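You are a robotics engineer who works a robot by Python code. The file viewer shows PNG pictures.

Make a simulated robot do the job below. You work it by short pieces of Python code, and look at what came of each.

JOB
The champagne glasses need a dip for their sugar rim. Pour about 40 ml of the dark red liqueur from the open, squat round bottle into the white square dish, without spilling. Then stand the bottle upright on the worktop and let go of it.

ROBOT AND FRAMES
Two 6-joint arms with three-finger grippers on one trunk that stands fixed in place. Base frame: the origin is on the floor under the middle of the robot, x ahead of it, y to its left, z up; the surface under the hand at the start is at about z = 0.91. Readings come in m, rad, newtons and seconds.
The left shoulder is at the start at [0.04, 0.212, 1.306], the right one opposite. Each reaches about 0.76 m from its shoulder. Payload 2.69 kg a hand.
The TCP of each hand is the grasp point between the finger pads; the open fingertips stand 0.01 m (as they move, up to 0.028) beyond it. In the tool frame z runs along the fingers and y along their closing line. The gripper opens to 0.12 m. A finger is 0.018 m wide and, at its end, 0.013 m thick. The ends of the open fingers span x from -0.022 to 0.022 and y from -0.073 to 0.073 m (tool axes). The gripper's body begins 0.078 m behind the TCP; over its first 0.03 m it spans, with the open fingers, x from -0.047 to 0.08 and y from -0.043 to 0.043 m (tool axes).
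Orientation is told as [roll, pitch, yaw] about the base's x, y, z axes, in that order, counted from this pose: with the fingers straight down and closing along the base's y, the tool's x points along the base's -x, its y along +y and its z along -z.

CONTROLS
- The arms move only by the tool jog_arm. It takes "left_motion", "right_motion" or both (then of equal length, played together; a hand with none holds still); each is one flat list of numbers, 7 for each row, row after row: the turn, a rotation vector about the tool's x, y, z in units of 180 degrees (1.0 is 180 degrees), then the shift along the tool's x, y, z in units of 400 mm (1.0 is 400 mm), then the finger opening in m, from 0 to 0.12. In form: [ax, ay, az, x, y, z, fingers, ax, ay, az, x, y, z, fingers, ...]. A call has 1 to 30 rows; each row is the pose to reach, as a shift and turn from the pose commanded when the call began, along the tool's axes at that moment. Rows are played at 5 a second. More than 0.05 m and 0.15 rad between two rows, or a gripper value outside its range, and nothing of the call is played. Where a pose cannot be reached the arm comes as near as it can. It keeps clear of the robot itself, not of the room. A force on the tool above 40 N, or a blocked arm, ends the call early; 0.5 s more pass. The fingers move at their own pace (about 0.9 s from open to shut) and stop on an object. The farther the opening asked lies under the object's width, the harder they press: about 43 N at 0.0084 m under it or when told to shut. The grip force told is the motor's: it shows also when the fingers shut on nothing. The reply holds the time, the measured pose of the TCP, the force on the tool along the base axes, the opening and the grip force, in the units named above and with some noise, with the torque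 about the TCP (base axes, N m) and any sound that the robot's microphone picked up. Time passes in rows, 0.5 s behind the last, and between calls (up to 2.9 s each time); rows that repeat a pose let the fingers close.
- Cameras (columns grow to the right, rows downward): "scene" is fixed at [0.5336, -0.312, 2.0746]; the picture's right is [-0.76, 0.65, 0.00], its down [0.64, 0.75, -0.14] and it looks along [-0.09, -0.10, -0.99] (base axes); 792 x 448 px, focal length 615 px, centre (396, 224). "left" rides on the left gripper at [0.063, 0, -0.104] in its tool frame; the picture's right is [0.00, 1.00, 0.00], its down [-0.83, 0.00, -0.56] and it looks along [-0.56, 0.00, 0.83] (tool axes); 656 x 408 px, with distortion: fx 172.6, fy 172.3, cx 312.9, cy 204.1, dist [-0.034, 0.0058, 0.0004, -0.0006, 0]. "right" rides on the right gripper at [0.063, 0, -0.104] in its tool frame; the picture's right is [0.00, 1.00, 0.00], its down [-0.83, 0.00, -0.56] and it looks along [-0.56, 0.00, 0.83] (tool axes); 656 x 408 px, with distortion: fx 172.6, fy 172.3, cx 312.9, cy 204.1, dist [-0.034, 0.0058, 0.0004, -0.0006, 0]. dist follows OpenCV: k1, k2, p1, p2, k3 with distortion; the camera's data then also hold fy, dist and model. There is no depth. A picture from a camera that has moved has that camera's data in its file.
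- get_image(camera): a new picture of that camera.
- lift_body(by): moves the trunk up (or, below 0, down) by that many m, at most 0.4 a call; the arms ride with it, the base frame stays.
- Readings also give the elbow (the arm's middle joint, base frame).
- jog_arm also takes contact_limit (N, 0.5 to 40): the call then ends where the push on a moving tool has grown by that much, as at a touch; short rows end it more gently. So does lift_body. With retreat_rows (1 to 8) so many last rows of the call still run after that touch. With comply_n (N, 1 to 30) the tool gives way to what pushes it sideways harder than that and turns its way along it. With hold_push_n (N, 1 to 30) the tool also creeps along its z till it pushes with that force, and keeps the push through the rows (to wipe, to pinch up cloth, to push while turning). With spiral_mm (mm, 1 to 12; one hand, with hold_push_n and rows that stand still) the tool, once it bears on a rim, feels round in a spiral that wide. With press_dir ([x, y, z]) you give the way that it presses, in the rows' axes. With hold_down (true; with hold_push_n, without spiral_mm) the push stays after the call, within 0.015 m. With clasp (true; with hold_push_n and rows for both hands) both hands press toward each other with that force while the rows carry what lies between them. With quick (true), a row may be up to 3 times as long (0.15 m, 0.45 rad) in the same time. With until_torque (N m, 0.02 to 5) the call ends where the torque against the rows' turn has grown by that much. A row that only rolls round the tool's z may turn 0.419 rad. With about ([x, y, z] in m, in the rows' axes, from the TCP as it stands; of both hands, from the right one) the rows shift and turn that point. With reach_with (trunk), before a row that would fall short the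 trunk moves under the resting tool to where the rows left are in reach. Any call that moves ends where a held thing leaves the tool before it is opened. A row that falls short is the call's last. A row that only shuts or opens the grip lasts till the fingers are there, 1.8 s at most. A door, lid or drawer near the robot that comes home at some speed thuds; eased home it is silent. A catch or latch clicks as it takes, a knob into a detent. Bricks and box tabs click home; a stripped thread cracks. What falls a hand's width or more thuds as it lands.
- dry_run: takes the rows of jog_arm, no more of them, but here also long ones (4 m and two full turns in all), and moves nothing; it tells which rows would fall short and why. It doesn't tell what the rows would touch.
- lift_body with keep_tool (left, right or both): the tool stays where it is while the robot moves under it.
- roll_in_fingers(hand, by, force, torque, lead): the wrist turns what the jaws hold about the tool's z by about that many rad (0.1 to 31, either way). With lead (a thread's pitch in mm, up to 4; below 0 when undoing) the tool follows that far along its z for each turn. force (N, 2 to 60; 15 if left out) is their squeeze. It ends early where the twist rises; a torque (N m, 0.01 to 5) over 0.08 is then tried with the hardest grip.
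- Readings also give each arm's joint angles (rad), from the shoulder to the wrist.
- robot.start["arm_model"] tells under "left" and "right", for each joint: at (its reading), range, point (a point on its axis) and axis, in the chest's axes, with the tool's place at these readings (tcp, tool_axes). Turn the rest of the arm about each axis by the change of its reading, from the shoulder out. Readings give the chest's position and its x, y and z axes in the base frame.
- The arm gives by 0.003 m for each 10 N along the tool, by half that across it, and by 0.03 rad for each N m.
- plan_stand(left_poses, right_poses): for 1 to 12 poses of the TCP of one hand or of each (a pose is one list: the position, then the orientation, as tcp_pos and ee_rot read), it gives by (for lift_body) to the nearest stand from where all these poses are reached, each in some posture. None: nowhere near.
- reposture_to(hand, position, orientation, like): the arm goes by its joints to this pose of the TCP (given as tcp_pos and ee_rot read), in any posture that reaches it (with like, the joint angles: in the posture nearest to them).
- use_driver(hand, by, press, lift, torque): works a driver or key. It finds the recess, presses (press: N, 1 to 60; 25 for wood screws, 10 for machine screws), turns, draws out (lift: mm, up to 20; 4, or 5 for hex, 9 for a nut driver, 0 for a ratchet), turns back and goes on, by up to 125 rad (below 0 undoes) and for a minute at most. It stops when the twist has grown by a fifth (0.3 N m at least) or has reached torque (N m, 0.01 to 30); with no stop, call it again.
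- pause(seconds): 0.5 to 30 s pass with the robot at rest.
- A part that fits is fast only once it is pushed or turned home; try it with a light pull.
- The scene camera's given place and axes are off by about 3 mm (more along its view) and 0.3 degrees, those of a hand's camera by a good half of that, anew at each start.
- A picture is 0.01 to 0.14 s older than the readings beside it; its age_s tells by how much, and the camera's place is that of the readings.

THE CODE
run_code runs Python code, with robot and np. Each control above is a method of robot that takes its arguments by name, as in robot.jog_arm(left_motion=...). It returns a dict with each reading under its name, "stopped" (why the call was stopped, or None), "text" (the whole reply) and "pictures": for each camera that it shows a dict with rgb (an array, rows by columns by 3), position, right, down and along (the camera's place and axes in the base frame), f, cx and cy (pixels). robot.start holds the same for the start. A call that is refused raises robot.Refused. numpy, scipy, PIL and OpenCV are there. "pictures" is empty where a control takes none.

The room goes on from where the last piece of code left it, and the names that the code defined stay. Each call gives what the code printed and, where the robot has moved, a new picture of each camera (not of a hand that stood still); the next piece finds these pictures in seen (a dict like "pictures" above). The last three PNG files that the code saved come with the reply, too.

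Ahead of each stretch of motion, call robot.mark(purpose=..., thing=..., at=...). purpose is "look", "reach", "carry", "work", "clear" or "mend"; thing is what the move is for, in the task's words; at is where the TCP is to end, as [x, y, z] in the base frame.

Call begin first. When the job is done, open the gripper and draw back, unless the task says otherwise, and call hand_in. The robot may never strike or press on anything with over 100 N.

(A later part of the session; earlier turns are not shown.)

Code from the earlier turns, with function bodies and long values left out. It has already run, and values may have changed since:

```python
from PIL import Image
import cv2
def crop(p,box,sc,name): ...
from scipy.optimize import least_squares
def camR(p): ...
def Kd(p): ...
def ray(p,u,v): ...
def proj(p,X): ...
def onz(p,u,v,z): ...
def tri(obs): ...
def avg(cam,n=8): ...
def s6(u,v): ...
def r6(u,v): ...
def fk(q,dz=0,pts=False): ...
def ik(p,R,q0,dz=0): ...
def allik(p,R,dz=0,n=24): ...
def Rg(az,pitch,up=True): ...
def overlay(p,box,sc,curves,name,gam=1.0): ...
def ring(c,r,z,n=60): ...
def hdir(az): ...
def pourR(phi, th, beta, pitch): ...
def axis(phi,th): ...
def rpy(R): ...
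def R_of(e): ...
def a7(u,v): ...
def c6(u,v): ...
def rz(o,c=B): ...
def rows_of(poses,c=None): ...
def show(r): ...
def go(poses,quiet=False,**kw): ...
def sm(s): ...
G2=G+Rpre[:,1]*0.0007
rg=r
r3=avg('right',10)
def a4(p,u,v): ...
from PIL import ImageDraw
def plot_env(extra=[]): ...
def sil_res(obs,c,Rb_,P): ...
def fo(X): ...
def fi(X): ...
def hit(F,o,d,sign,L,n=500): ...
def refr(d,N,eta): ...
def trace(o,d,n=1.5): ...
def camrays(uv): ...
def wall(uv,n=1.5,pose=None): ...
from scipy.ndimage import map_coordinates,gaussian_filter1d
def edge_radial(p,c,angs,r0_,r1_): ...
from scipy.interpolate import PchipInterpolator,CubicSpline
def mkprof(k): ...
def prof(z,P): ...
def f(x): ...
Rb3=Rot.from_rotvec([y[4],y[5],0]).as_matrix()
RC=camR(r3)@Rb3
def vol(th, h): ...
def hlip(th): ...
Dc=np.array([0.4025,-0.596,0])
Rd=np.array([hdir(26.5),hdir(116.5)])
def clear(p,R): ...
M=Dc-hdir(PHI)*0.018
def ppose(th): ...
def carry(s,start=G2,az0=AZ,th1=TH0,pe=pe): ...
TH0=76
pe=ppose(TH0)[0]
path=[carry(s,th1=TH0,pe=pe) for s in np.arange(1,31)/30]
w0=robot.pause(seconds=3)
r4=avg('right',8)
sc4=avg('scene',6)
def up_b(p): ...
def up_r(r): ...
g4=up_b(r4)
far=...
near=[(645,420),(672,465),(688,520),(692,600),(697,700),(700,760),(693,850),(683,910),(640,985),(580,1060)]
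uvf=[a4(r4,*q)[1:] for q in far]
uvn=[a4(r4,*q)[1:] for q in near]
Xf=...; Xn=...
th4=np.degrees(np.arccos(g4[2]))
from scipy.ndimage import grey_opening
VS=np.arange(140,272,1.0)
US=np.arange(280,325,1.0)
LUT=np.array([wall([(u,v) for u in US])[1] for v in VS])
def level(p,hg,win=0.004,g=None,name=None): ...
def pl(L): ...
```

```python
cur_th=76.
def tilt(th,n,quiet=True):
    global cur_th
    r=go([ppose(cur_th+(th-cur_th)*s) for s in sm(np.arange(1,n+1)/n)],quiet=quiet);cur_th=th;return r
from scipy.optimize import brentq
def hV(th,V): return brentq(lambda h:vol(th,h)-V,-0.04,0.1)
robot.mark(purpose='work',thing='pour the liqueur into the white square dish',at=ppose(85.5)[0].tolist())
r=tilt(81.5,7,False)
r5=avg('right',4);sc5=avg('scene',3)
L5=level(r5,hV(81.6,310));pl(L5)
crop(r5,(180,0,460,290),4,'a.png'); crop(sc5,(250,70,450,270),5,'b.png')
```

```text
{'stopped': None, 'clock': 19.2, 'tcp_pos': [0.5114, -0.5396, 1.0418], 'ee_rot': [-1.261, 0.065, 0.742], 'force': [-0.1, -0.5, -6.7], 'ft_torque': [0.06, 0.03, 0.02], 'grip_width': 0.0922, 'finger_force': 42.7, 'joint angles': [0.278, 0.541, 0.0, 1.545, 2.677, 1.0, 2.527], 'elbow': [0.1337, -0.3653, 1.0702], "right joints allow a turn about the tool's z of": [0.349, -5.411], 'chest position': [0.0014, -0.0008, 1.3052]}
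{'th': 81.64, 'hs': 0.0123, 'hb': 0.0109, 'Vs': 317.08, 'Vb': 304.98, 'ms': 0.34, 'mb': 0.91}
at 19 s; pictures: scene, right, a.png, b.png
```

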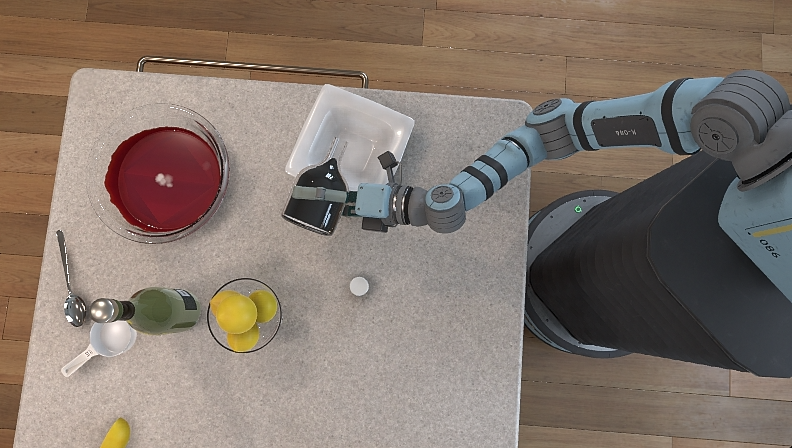

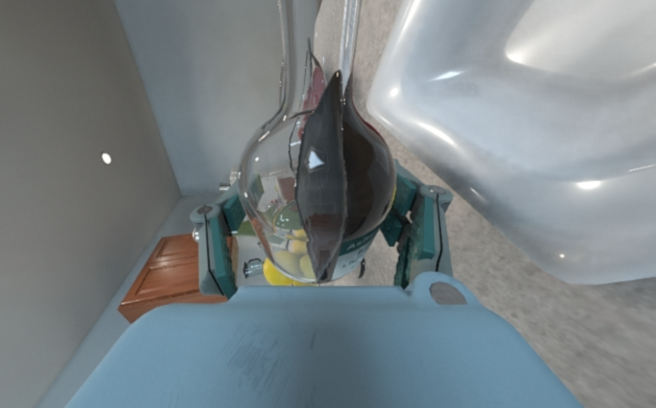

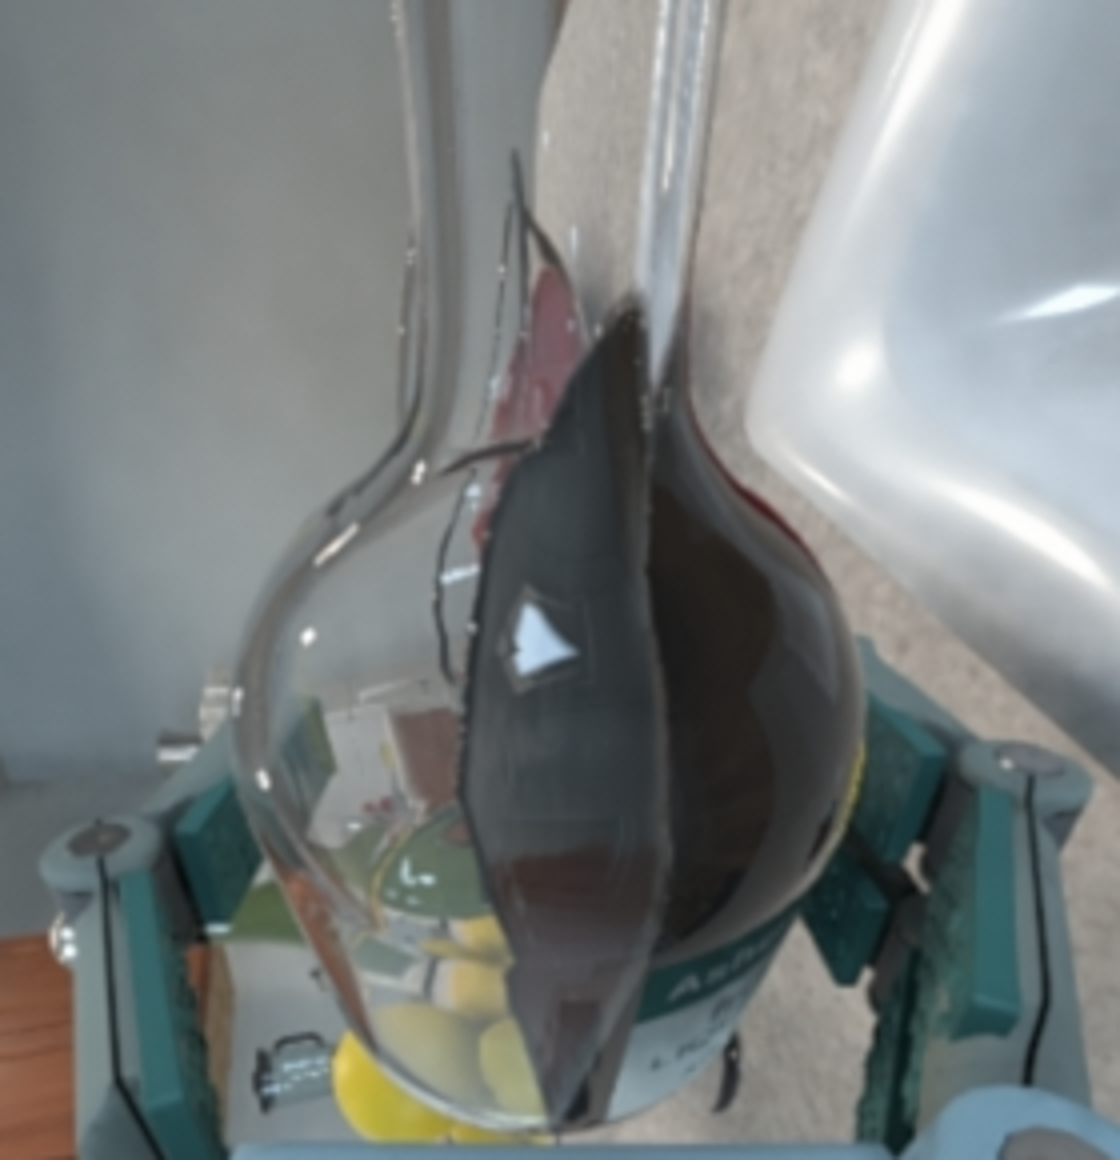

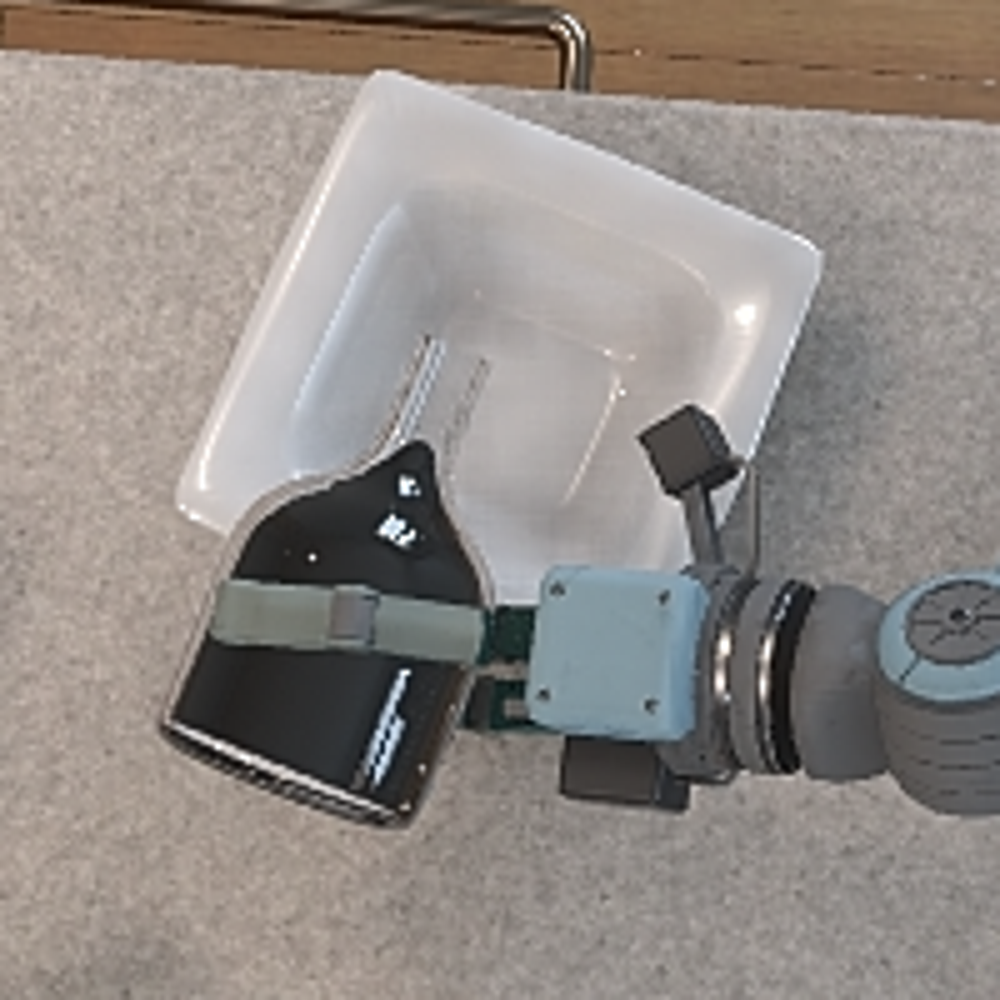

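```python
TH=0.0038
LUT=np.array([wall([(u,v) for u in US])[1] for v in VS])
L4=level(r4,hV(76.1,302));L5=level(r5,hV(81.6,302));pl(L4);pl(L5)
def poured(L): return 0.97*(0.6*(L5['Vs']-L['Vs'])+0.4*(L5['Vb']-L['Vb']))
HIST=[];done=0.;inc=0.
robot.mark(purpose='work',thing='pour the liqueur into the white square dish',at=ppose(87)[0].tolist())
try:
    r=tilt(85.8,6)
    for k in range(30):
        p=robot.get_image(camera='right')['pictures']['right']
        L=level(p,hV(cur_th+0.15,303-done-inc));now=poured(L);inc=max(now-done,0);done=now
        HIST.append((r,p,L));print(r['clock'],round(cur_th,2),round(L['th'],2),'poured',round(done,1),round(L5['Vs']-L['Vs'],1),round(L5['Vb']-L['Vb'],1),r['right_force'])
        if done+0.9*inc>=39 or r['stopped']: break
        step=0.35 if inc<2 else (0.15 if inc<3.5 else 0.03)
        if done>30: step=min(step,0.15)
        if cur_th+step>89.5: break
        r=tilt(cur_th+step,1)
finally:
    a=cur_th
    r=go([ppose(a+(76-a)*s) for s in (0.17,0.4,0.62,0.8,0.93,1)]);cur_th=76.
w1=robot.pause(seconds=3);show(w1)
r6_=avg('right',6);sc6=avg('scene',4)
L6=level(r6_,hV(76.1,303-done));pl(L6);print(L4['Vs']-L6['Vs'],L4['Vb']-L6['Vb'])
crop(r6_,(180,0,460,290),4,'a.png'); crop(sc6,(250,70,450,270),5,'b.png');crop(HIST[-1][1],(0,0,656,408),2,'c.png')
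```

```text
{'th': 76.15, 'hs': 0.018, 'hb': 0.0163, 'Vs': 309.21, 'Vb': 294.77, 'ms': 0.62, 'mb': 1.12}
{'th': 81.64, 'hs': 0.0126, 'hb': 0.011, 'Vs': 308.26, 'Vb': 294.06, 'ms': 0.44, 'mb': 0.82}
21.1 85.8 85.71 poured 0.1 1.2 -1.7 [0.2, 0.2, -6.3]
21.6 86.15 86.3 poured -2.6 -0.5 -5.9 [0.3, -0.2, -5.8]
22.0 86.5 86.26 poured 1.9 2.6 1.2 [-1.0, -0.2, -5.6]
22.3 86.53 86.25 poured -3.5 -3.8 -3.2 [-0.7, 0.4, -6.9]
23.0 86.88 86.78 poured 3.3 3.4 3.4 [-1.3, -0.1, -6.7]
23.3 86.91 86.79 poured 6.2 5.5 7.8 [-0.6, 0.1, -5.7]
24.0 87.06 87.29 poured 7.7 8.6 6.8 [-0.5, 0.4, -6.0]
24.4 87.41 87.27 poured 14.2 19.3 7.5 [0.0, 0.3, -5.7]
24.7 87.44 87.27 poured 16.8 21.7 10.8 [0.0, -0.5, -6.1]
25.0 87.59 87.26 poured 16.1 19.9 11.7 [-0.5, 0.0, -5.8]
25.4 87.94 88.01 poured 13.9 18.0 8.8 [-0.2, 0.8, -5.6]
26.1 88.29 88.35 poured 20.5 25.0 15.3 [-0.3, -0.6, -5.5]
26.4 88.32 88.35 poured 23.3 29.4 15.8 [0.1, -0.4, -5.5]
26.7 88.47 88.35 poured 23.1 27.6 18.1 [0.3, 0.8, -7.1]
27.1 88.82 89.02 poured 27.0 33.7 19.0 [0.4, 0.1, -5.9]
27.5 88.85 88.94 poured 30.4 38.0 21.3 [-0.2, 0.4, -5.6]
27.8 89.0 88.94 poured 35.3 44.6 24.1 [1.3, -0.7, -5.1]
{'stopped': None, 'clock': 29.4, 'tcp_pos': [0.5103, -0.5424, 1.0421], 'ee_rot': [-1.233, 0.154, 0.744], 'force': [0.6, -0.1, -5.6], 'ft_torque': [0.02, 0.04, 0.01], 'grip_width': 0.0922, 'finger_force': 43.1, 'joint angles': [0.3, 0.534, 0.0, 1.536, 2.686, 1.04, 2.421], 'elbow': [0.1443, -0.3629, 1.0742], "right joints allow a turn about the tool's z of": [0.524, -5.411], 'chest position': [0.0013, -0.0007, 1.3052]}
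{'stopped': None, 'clock': 32.4, 'tcp_pos': [0.5103, -0.5423, 1.0421], 'ee_rot': [-1.233, 0.154, 0.744], 'force': [0.5, -0.4, -6.5], 'mean force': [-0.08, -0.01, -5.84], 'ft_torque': [0.02, 0.01, -0.01], 'grip_width': 0.0922, 'finger_force': 43.2, 'joint angles': [0.3, 0.534, 0.0, 1.536, 2.686, 1.042, 2.421], 'elbow': [0.1443, -0.3629, 1.0742], 'chest position': [0.0013, -0.0008, 1.3052]}
{'th': 76.27, 'hs': 0.0128, 'hb': 0.0116, 'Vs': 266.09, 'Vb': 256.16, 'ms': 0.2, 'mb': 1.1}
43.11942842255047 38.60742086035168
at 32 s; pictures: scene, right, a.png, b.png, c.png
```

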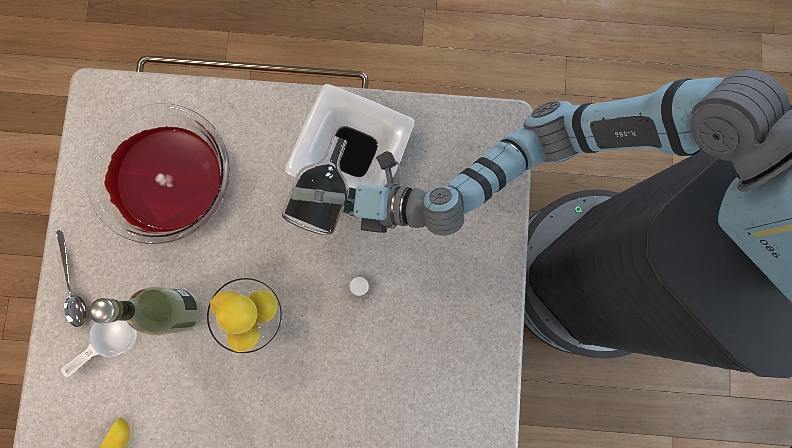

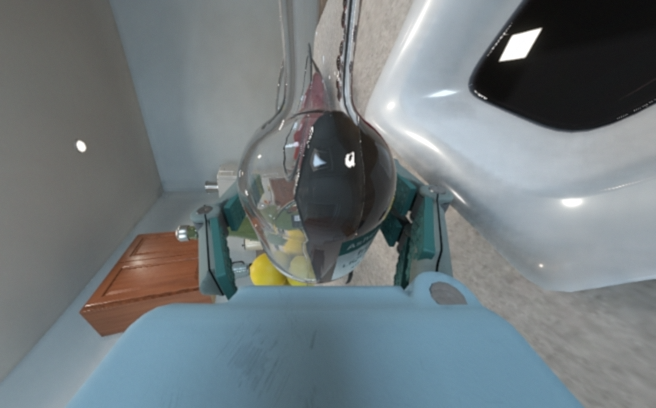

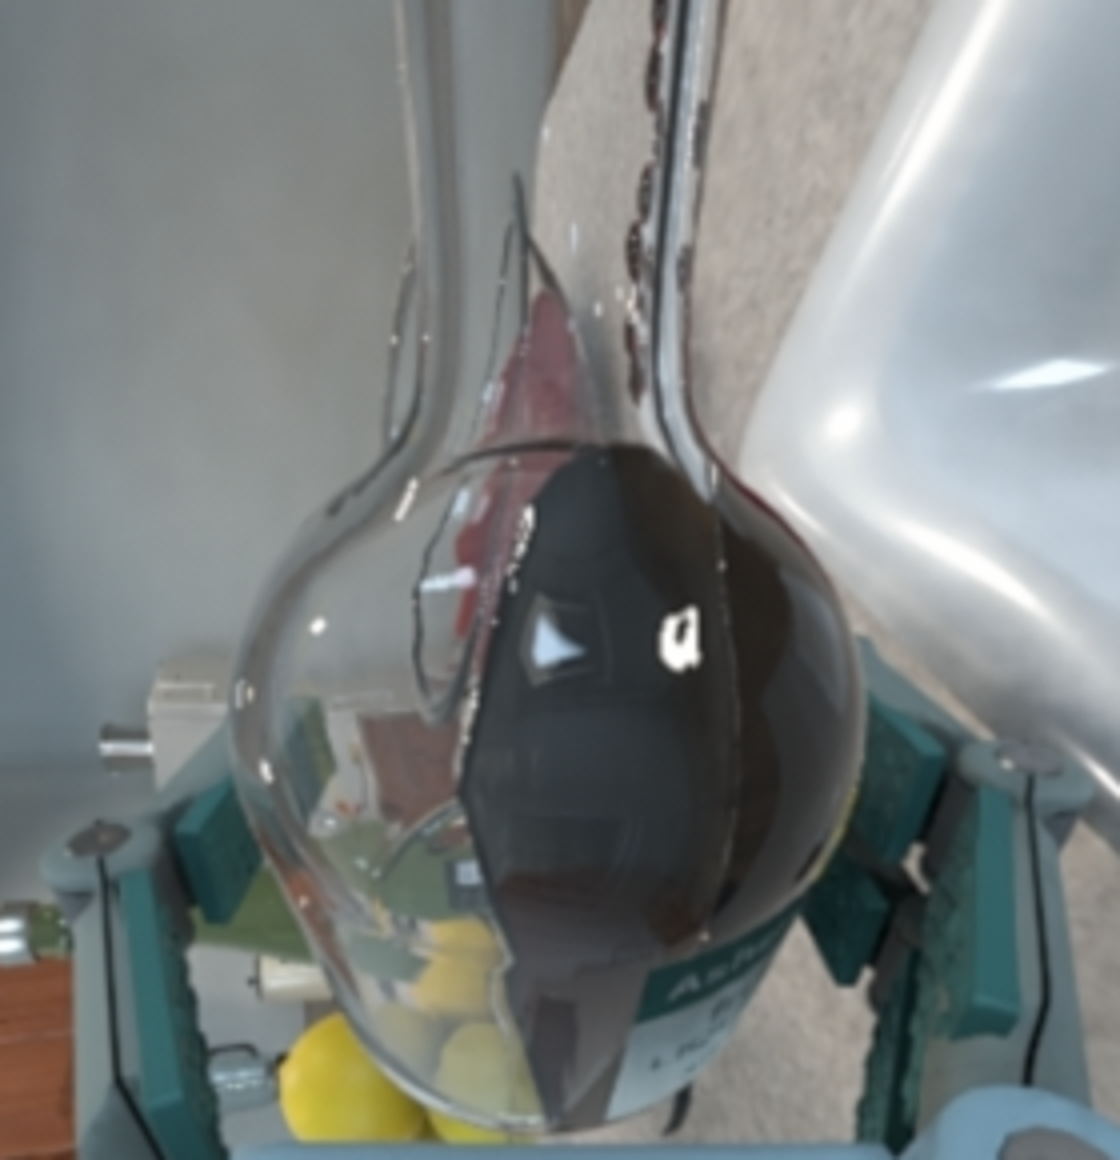

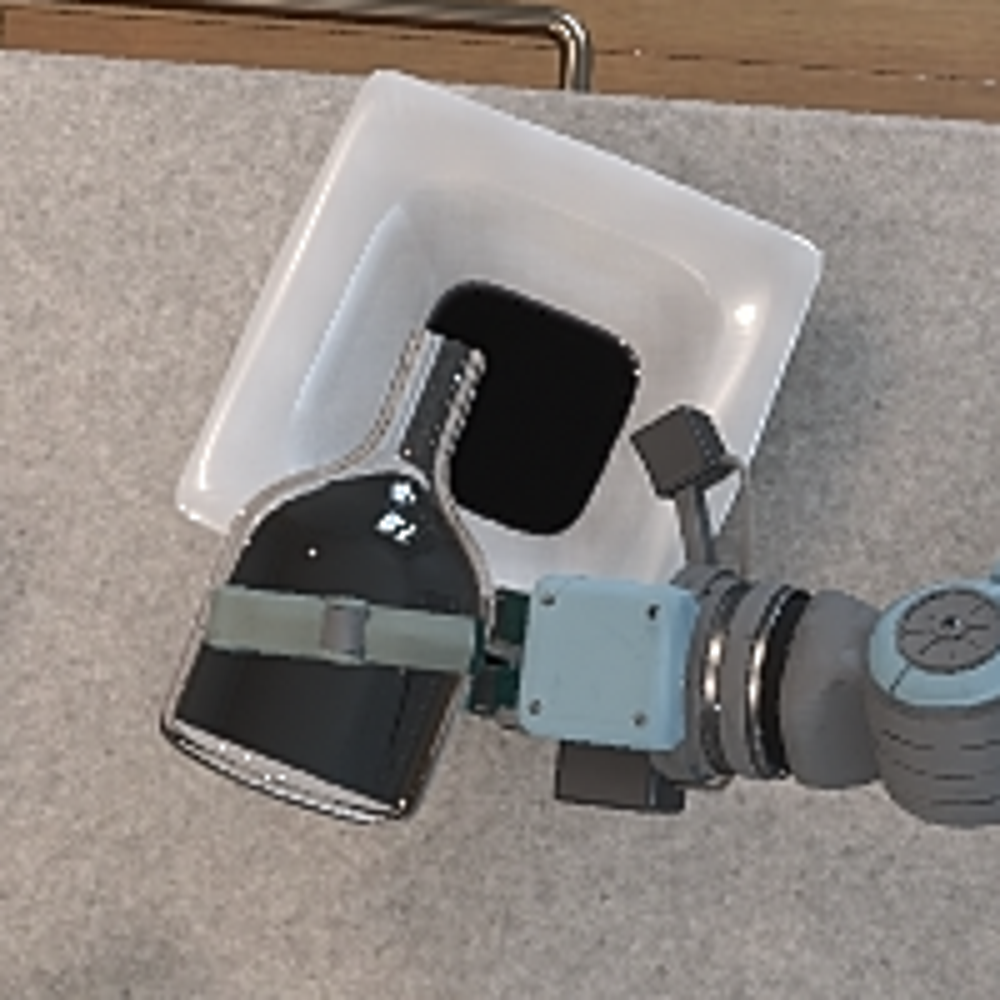

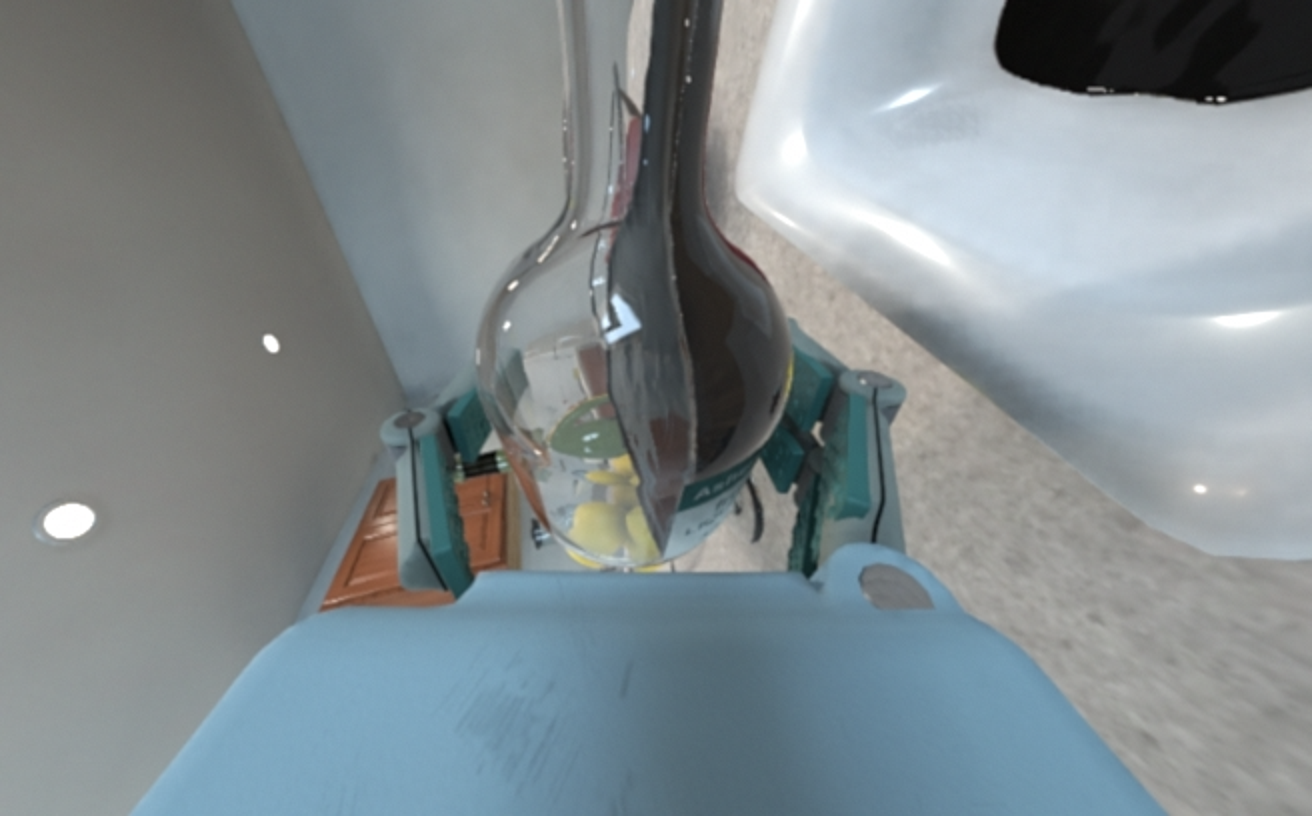

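```python
print(w0['left_mean force'],w1['left_mean force'])
def nearline(p,guess):
    I=p['rgb'].astype(float).mean(2);out=[]
    gv=np.array([a4(p,*q)[1:] for q in guess])
    for v in range(135,228,4):
        u0=np.interp(v,gv[:,1],gv[:,0]);uu=np.arange(u0-2.5,u0+2.5,0.05)
        row=CubicSpline(np.arange(320,390),I[v-1:v+2,320:390].mean(0));out.append((uu[np.argmin(row(uu,2))],v))
    return np.array(out)
n4=nearline(r4,[(688,520),(692,600),(695,700),(698,760),(693,850),(683,910)])
n5=nearline(r5,[(645,520),(648,600),(662,700),(665,760),(665,850),(660,910)])
n6=nearline(r6_,[(718,520),(725,600),(735,700),(738,760),(727,850),(713,910)])
for p,n in((r4,n4),(r5,n5),(r6_,n6)):
    g=up_b(p);X=wall(n)[0];h=X@g;th=np.degrees(np.arccos(g[2]));print((h*1000).round(1),vol(th,np.nanmedian(h)))
level(r6_,0.0122,name='a.png')
# pool outline
m=(sc6['rgb'].astype(float).mean(2)<60);m[:,:333]=0;m[:,378:]=0;m[:120]=0;m[180:]=0
for q in [(470,280),(637,372),(560,535),(425,325)]: print(onz(sc6,250+q[0]/5,70+q[1]/5,0.922))
ims=[Image.fromarray(h[1]['rgb']).crop((230,0,656,290)) for h in HIST[:16]]
W=Image.new('RGB',(426*4,290*4))
for i,im in enumerate(ims): W.paste(im,(426*(i%4),290*(i//4)))
W.save('b.png')
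```

```text
[-0.04, 0.13, 0.02] [-0.01, -0.03, 0.09]
[16.8 17.3 17.8 18.1 18.  18.2 18.4 18.6 18.3 18.4 18.  17.5 17.4 18.6 18.8 16.9 18.5 18.2 18.  16.7 16.9 17.  17.  16.4] 308.8676569711631
[11.2 11.7 12.5 12.5 12.8 12.7 12.6 12.8 12.6 12.4 12.5 12.6 12.3 12.3 12.3 12.2 12.1 12.  11.9 11.4 11.2 12.  12.2 12.8] 305.54502455092484
[12.5 12.7 13.2 13.7 13.6 13.9 13.6 13.4 13.5 13.6 13.2 13.2 13.1 12.9 12.7 12.4 12.1 12.3 12.5 12.2 12.4 12.4 12.9 12.8] 267.2045134612319
[ 0.3823 -0.6434  0.922 ]
[ 0.3569 -0.5736  0.922 ]
[ 0.4207 -0.5439  0.922 ]
[ 0.407 -0.641  0.922]
at 32 s; pictures: a.png, b.png
```

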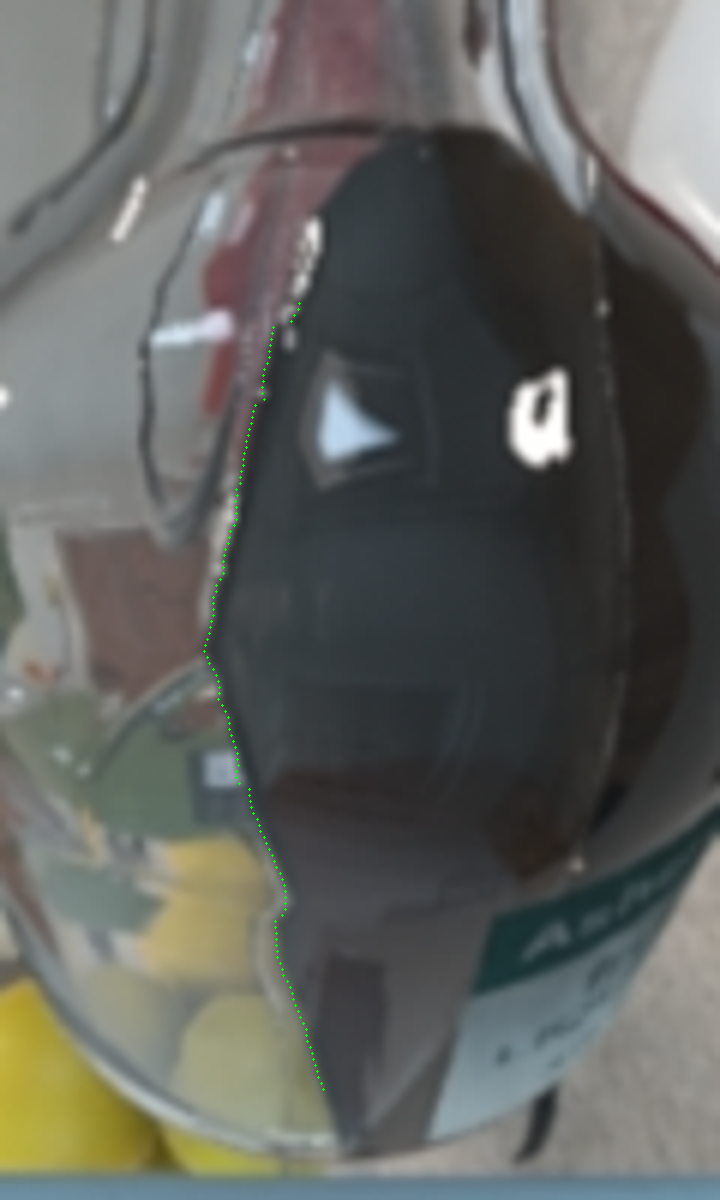

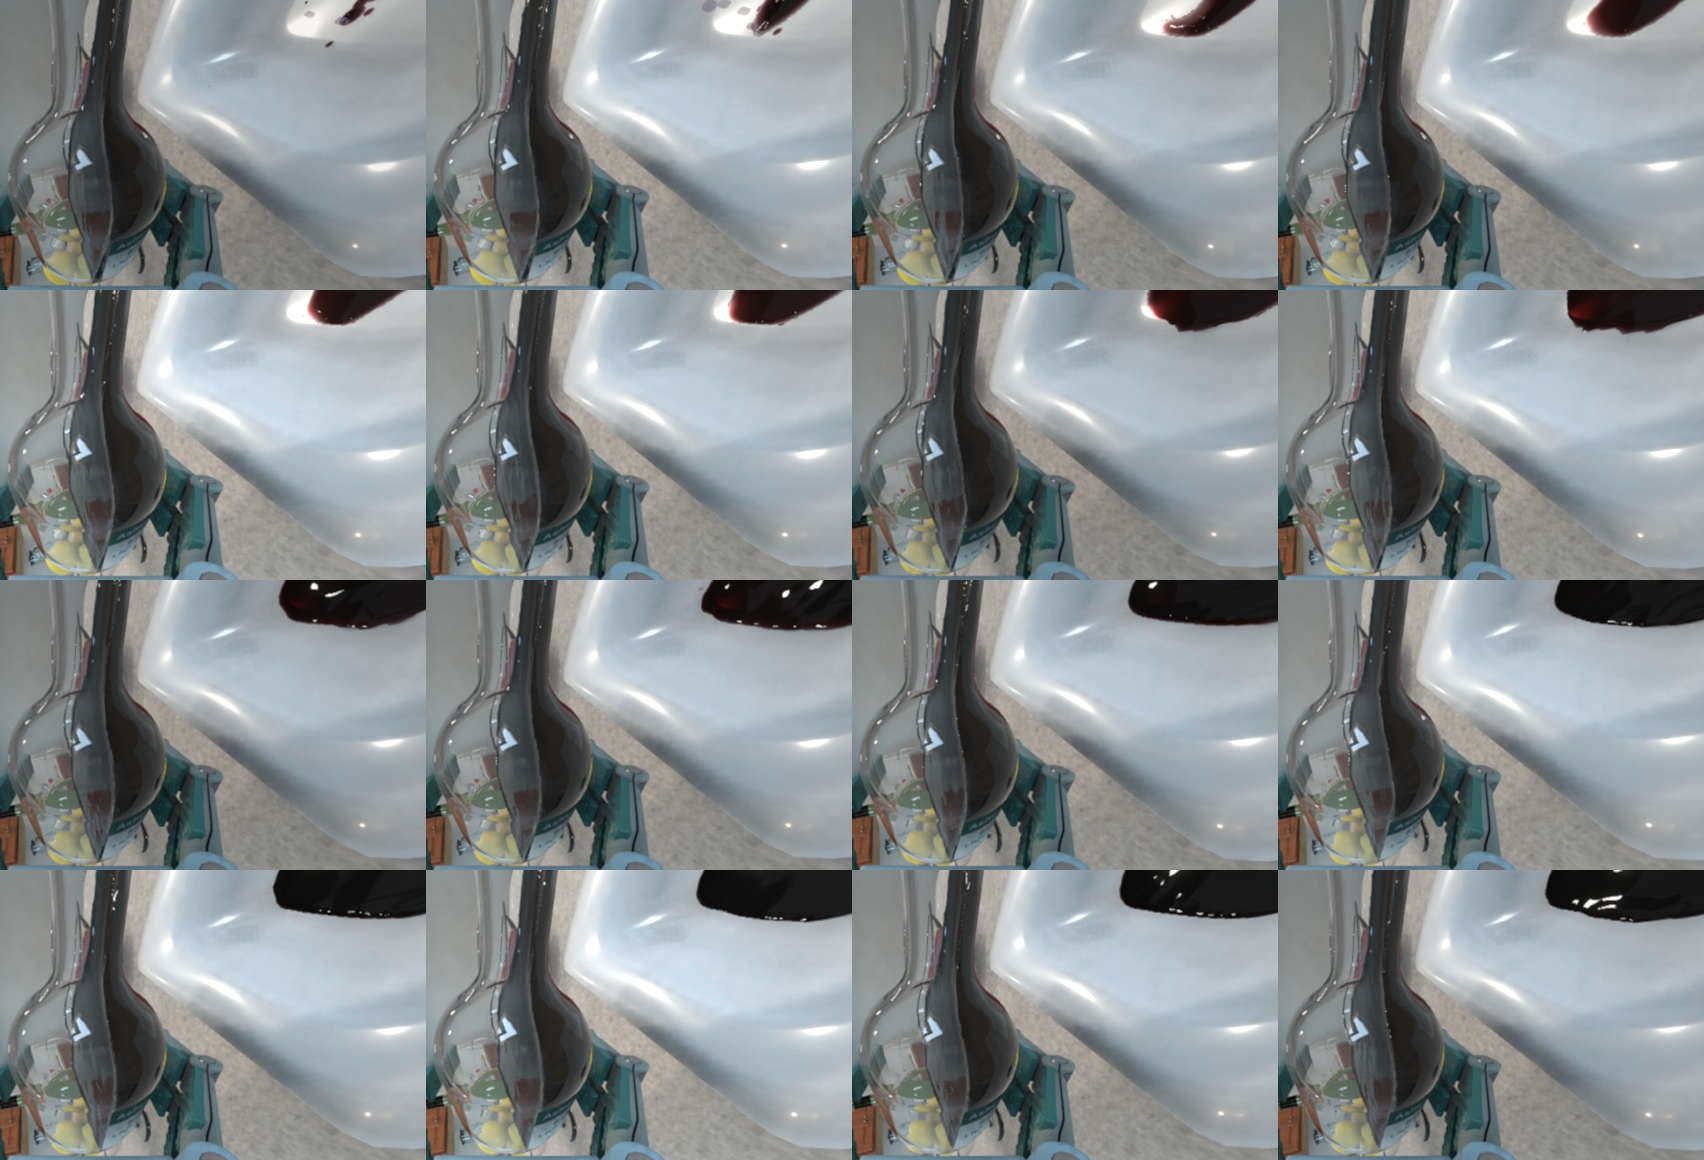

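```python
def pool_edge(p,x0=440):
    I=cv2.resize(p['rgb'][...,1],None,fx=4,fy=4,interpolation=cv2.INTER_CUBIC);m=(I<100).astype(np.uint8);m[:,:x0*4]=0;m[145*4:]=0
    m=cv2.morphologyEx(m,cv2.MORPH_CLOSE,cv2.getStructuringElement(cv2.MORPH_ELLIPSE,(41,41)))
    c=max(cv2.findContours(m,cv2.RETR_EXTERNAL,cv2.CHAIN_APPROX_NONE)[0],key=cv2.contourArea)[:,0]
    c=(c[(c[:,1]>6)&(c[:,0]<652*4)][::12]+.5)/4-.5;return camrays(c)@camR(p)
I=cv2.resize(sc6['rgb'][70:270,250:450,1],None,fx=5,fy=5,interpolation=cv2.INTER_CUBIC);m=(I<85).astype(np.uint8)
n,lab=cv2.connectedComponents(m);c=cv2.findContours((lab==lab[400,550]).astype(np.uint8),cv2.RETR_EXTERNAL,cv2.CHAIN_APPROX_NONE)[0][0][:,0]
c=c[(c[:,0]>495)|(c[:,1]<315)][::8];ds=np.array([ray(sc6,250+(u+.5)/5-.5,70+(v+.5)/5-.5) for u,v in c])
def sdf(o,d,cx,cy,a,w,rc,z):
    X=o+d*((z-o[2])/d[:,2])[:,None];l=np.abs((X-[cx,cy,0])@np.array([hdir(a),hdir(a+90)]).T)-(w-rc)
    return (np.linalg.norm(np.maximum(l,0),axis=1)+np.minimum(l.max(1),0)-rc)*1000
dh=pool_edge(r6_)
s=least_squares(lambda x:np.r_[sdf(r6_['position'],dh,*x[:6]),sdf(sc6['position']+[x[6],x[7],0],ds,*x[:6]),x[6:]*200],[0.402,-0.596,26,0.039,0.015,0.922,0,0],x_scale=[1e-3,1e-3,1,1e-3,1e-3,1e-3,1e-3,1e-3]);print(s.x,s.fun.std());xf=s.x
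for i in range(6,len(HIST)):
    p=HIST[i][1];d=pool_edge(p)
    t=least_squares(lambda x:sdf(p['position'],d,*xf[:3],x[0],xf[4],x[1]),[0.035,0.92],x_scale=1e-3,loss='soft_l1');print(i,HIST[i][0]['clock'],t.x,round(t.fun.std(),2),round(poured(HIST[i][2]),1))
```

```text
[ 0.405  -0.6798 26.9096  0.082  -0.0073  0.7615 -0.0312 -0.0266] 5.686516498128476
6 24.0 [0.0711 0.8554] 4.46 7.7
7 24.4 [0.0737 0.8583] 4.79 14.2
8 24.7 [0.0761 0.8537] 5.5 16.8
9 25.0 [0.077  0.8403] 5.97 16.1
10 25.4 [0.0777 0.8453] 5.16 13.9
11 26.1 [0.0794 0.8491] 5.32 20.5
12 26.4 [0.0801 0.8458] 5.57 23.3
13 26.7 [0.0808 0.849 ] 5.81 23.1
14 27.1 [0.0819 0.8556] 5.16 27.0
15 27.5 [0.0824 0.8584] 5.54 30.4
16 27.8 [0.0825 0.8565] 5.49 35.3
at 32 s; pictures: none, as the robot has not moved
```

```python
c=cv2.findContours((lab==lab[400,550]).astype(np.uint8),cv2.RETR_EXTERNAL,cv2.CHAIN_APPROX_NONE)[0][0][:,0]
print(c.min(0),c.max(0))
c=c[((c[:,0]>500)|(c[:,1]<315))&(c[:,0]<645)&(c[:,1]<545)&~((c[:,0]>625)&(c[:,1]>415))][::8];ds=np.array([ray(sc6,250+(u+.5)/5-.5,70+(v+.5)/5-.5) for u,v in c])
im=Image.new('RGB',(900,900),'white');dr=ImageDraw.Draw(im)
def pts(o,d,z,col):
    X=o+d*((z-o[2])/d[:,2])[:,None];l=(X-Dc)@Rd.T
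    for a,b in l*7000+450: dr.ellipse([a-1.5,b-1.5,a+1.5,b+1.5],fill=col)
pts(sc6['position'],ds,0.923,'blue');pts(r6_['position'],dh,0.923,'red')
pts(HIST[7][1]['position'],pool_edge(HIST[7][1]),0.923,'green');pts(HIST[12][1]['position'],pool_edge(HIST[12][1]),0.923,'orange')
im.save('a.png')
```

```text
[227 282] [638 720]
at 32 s; pictures: a.png
```

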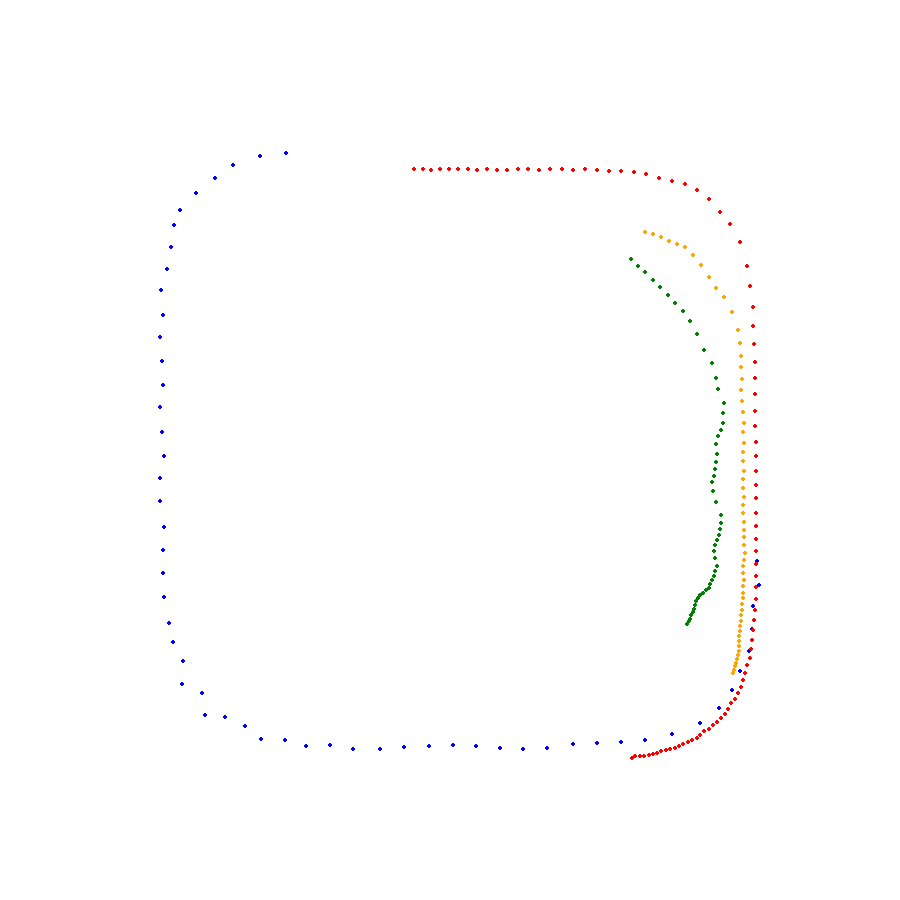

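```python
s=least_squares(lambda x:np.r_[sdf(r6_['position'],dh,*x[:6]),sdf(sc6['position']+[x[6],x[7],0],ds,*x[:6]),x[6:]*200],[0.402,-0.596,26,0.042,0.018,0.922,0,0],x_scale=[1e-3,1e-3,1,1e-3,1e-3,1e-3,1e-3,1e-3]);print(s.x,s.fun.std());xf=s.x
for i in range(8,len(HIST)):
    p=HIST[i][1];d=pool_edge(p)
    t=least_squares(lambda x:sdf(p['position'],d,*xf[:3],x[0],xf[4]*x[0]/xf[3],x[1]),[0.035,0.92],x_scale=1e-3,loss='soft_l1');print(i,HIST[i][0]['clock'],t.x,round(t.fun.std(),2),round(poured(HIST[i][2]),1))
```

```text
[ 0.4029 -0.5942 26.3127  0.0425  0.0193  0.9216 -0.0008  0.0018] 0.320214852146191
8 24.7 [0.0381 0.9142] 1.28 16.8
9 25.0 [0.0388 0.914 ] 0.52 16.1
10 25.4 [0.0393 0.9137] 0.32 13.9
11 26.1 [0.0405 0.9111] 0.65 20.5
12 26.4 [0.0409 0.9121] 0.36 23.3
13 26.7 [0.0414 0.9129] 0.62 23.1
14 27.1 [0.0422 0.9159] 0.39 27.0
15 27.5 [0.0428 0.9153] 0.78 30.4
16 27.8 [0.0427 0.9156] 0.63 35.3
at 32 s; pictures: none, as the robot has not moved
```

```python
GP=G2+[0,0,-0.0008]
path=[carry(s,start=GP,th1=76,pe=ppose(76)[0]) for s in np.arange(29,-1,-1)/30]
print(robot.dry_run(right_motion=rows_of(path))['text'])
robot.mark(purpose='carry',thing='squat round bottle',at=GP.tolist())
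r=go(path)
r7=avg('right',4);crop(r7,(180,0,460,290),4,'a.png')
```

```text
every row is in reach
{'stopped': None, 'clock': 38.8, 'tcp_pos': [0.6268, -0.33, 0.9643], 'ee_rot': [-0.01, 1.294, 2.728], 'force': [1.8, -0.8, -0.6], 'ft_torque': [0.04, 0.1, 0.03], 'grip_width': 0.0922, 'finger_force': 42.8, 'joint angles': [0.454, 0.077, 0.0, 1.103, 2.285, 0.447, 0.983], 'elbow': [0.1928, -0.2339, 1.0551], "right joints allow a turn about the tool's z of": [1.92, -4.014], 'chest position': [-0.0012, 0.0006, 1.3044]}
at 39 s; pictures: scene, right, a.png
```

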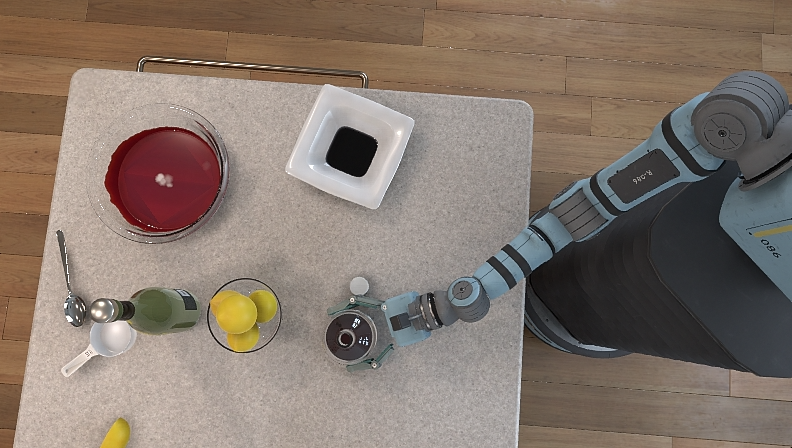

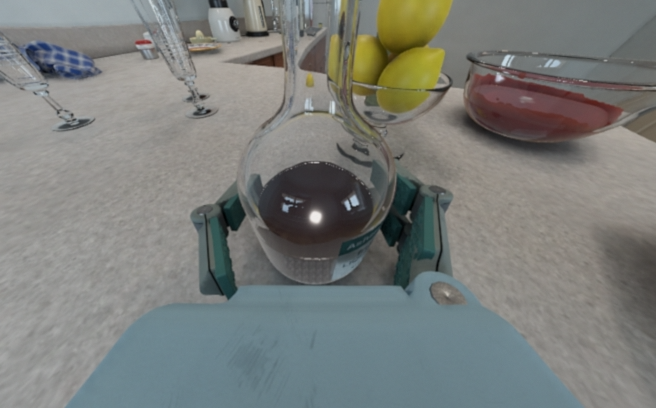

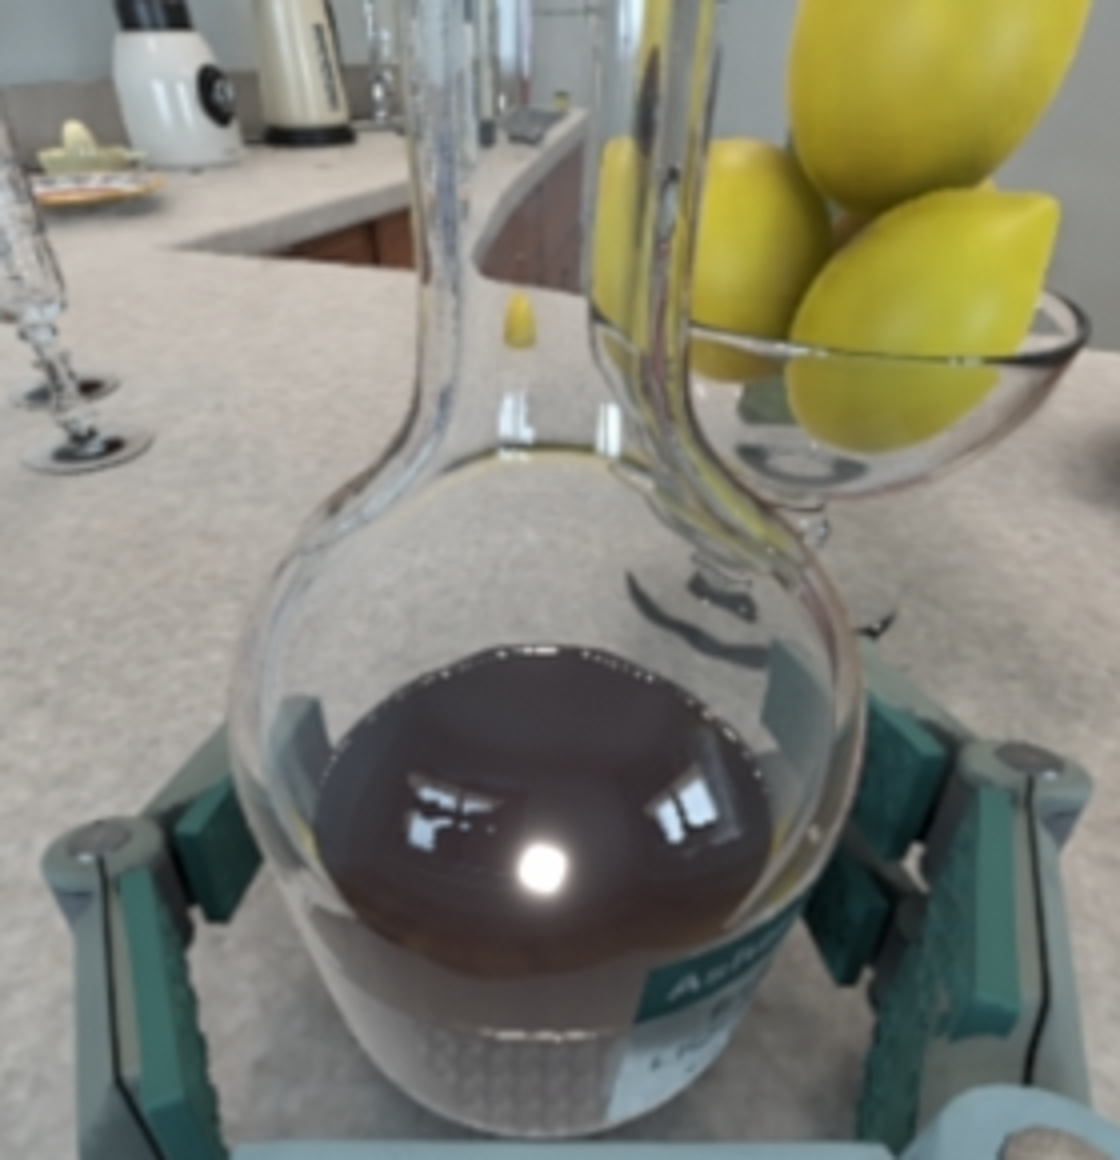

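```python
angs=np.arange(-45,46,3)
za=wall(edge_radial(r3,(316,210),angs,42,64))[1][:,2];zb=wall(edge_radial(r7,(316,214),angs,42,64))[1][:,2]
print(((za-zb)*1000).round(1));dz=np.nanmedian(za-zb);print(dz,np.pi*(0.047-TH)**2*dz*1e6)
print(wall([a4(r3,540,626)[1:],a4(r3,540,643)[1:]])[1][:,2],wall([a4(r3,540,1018)[1:],a4(r3,540,1036)[1:]])[0][:,2])
```

```text
[ 4.5  7.4  7.1  7.1  6.8  7.5  7.4  6.4  5.1  4.2  3.2  5.6  3.4  4.6  3.7  3.8  4.5  3.1  3.1  3.1  3.   3.1  4.3  3.6  7.2  7.4 -5.5 -8.8 -4.7  7.1  7. ]
0.004464937422547194 26.177775737204858
[0.0545 0.0514] [0.0608 0.0557]
at 39 s; pictures: none, as the robot has not moved
```

```python
r8=avg('right',10);sc8=avg('scene',6)
box=(240,130,392,290)
W=Image.new('RGB',(152*6*2,160*6))
for i,p in enumerate((r3,r8)): W.paste(Image.fromarray(p['rgb']).crop(box).resize((912,960),Image.BICUBIC),(912*i,0))
W.save('a.png')
def dif(p,q,name):
    a=p['rgb'].astype(float);b=q['rgb'].astype(float);b*=a[200:280,20:150].mean((0,1))/b[200:280,20:150].mean((0,1))
    Image.fromarray(np.clip(128+2*(b-a),0,255).astype(np.uint8)).crop(box).resize((1064,1120),Image.BICUBIC).save(name)
dif(r3,r8,'b.png');dif(r7,r8,'c.png')
```

```text
at 39 s; pictures: a.png, b.png, c.png
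```

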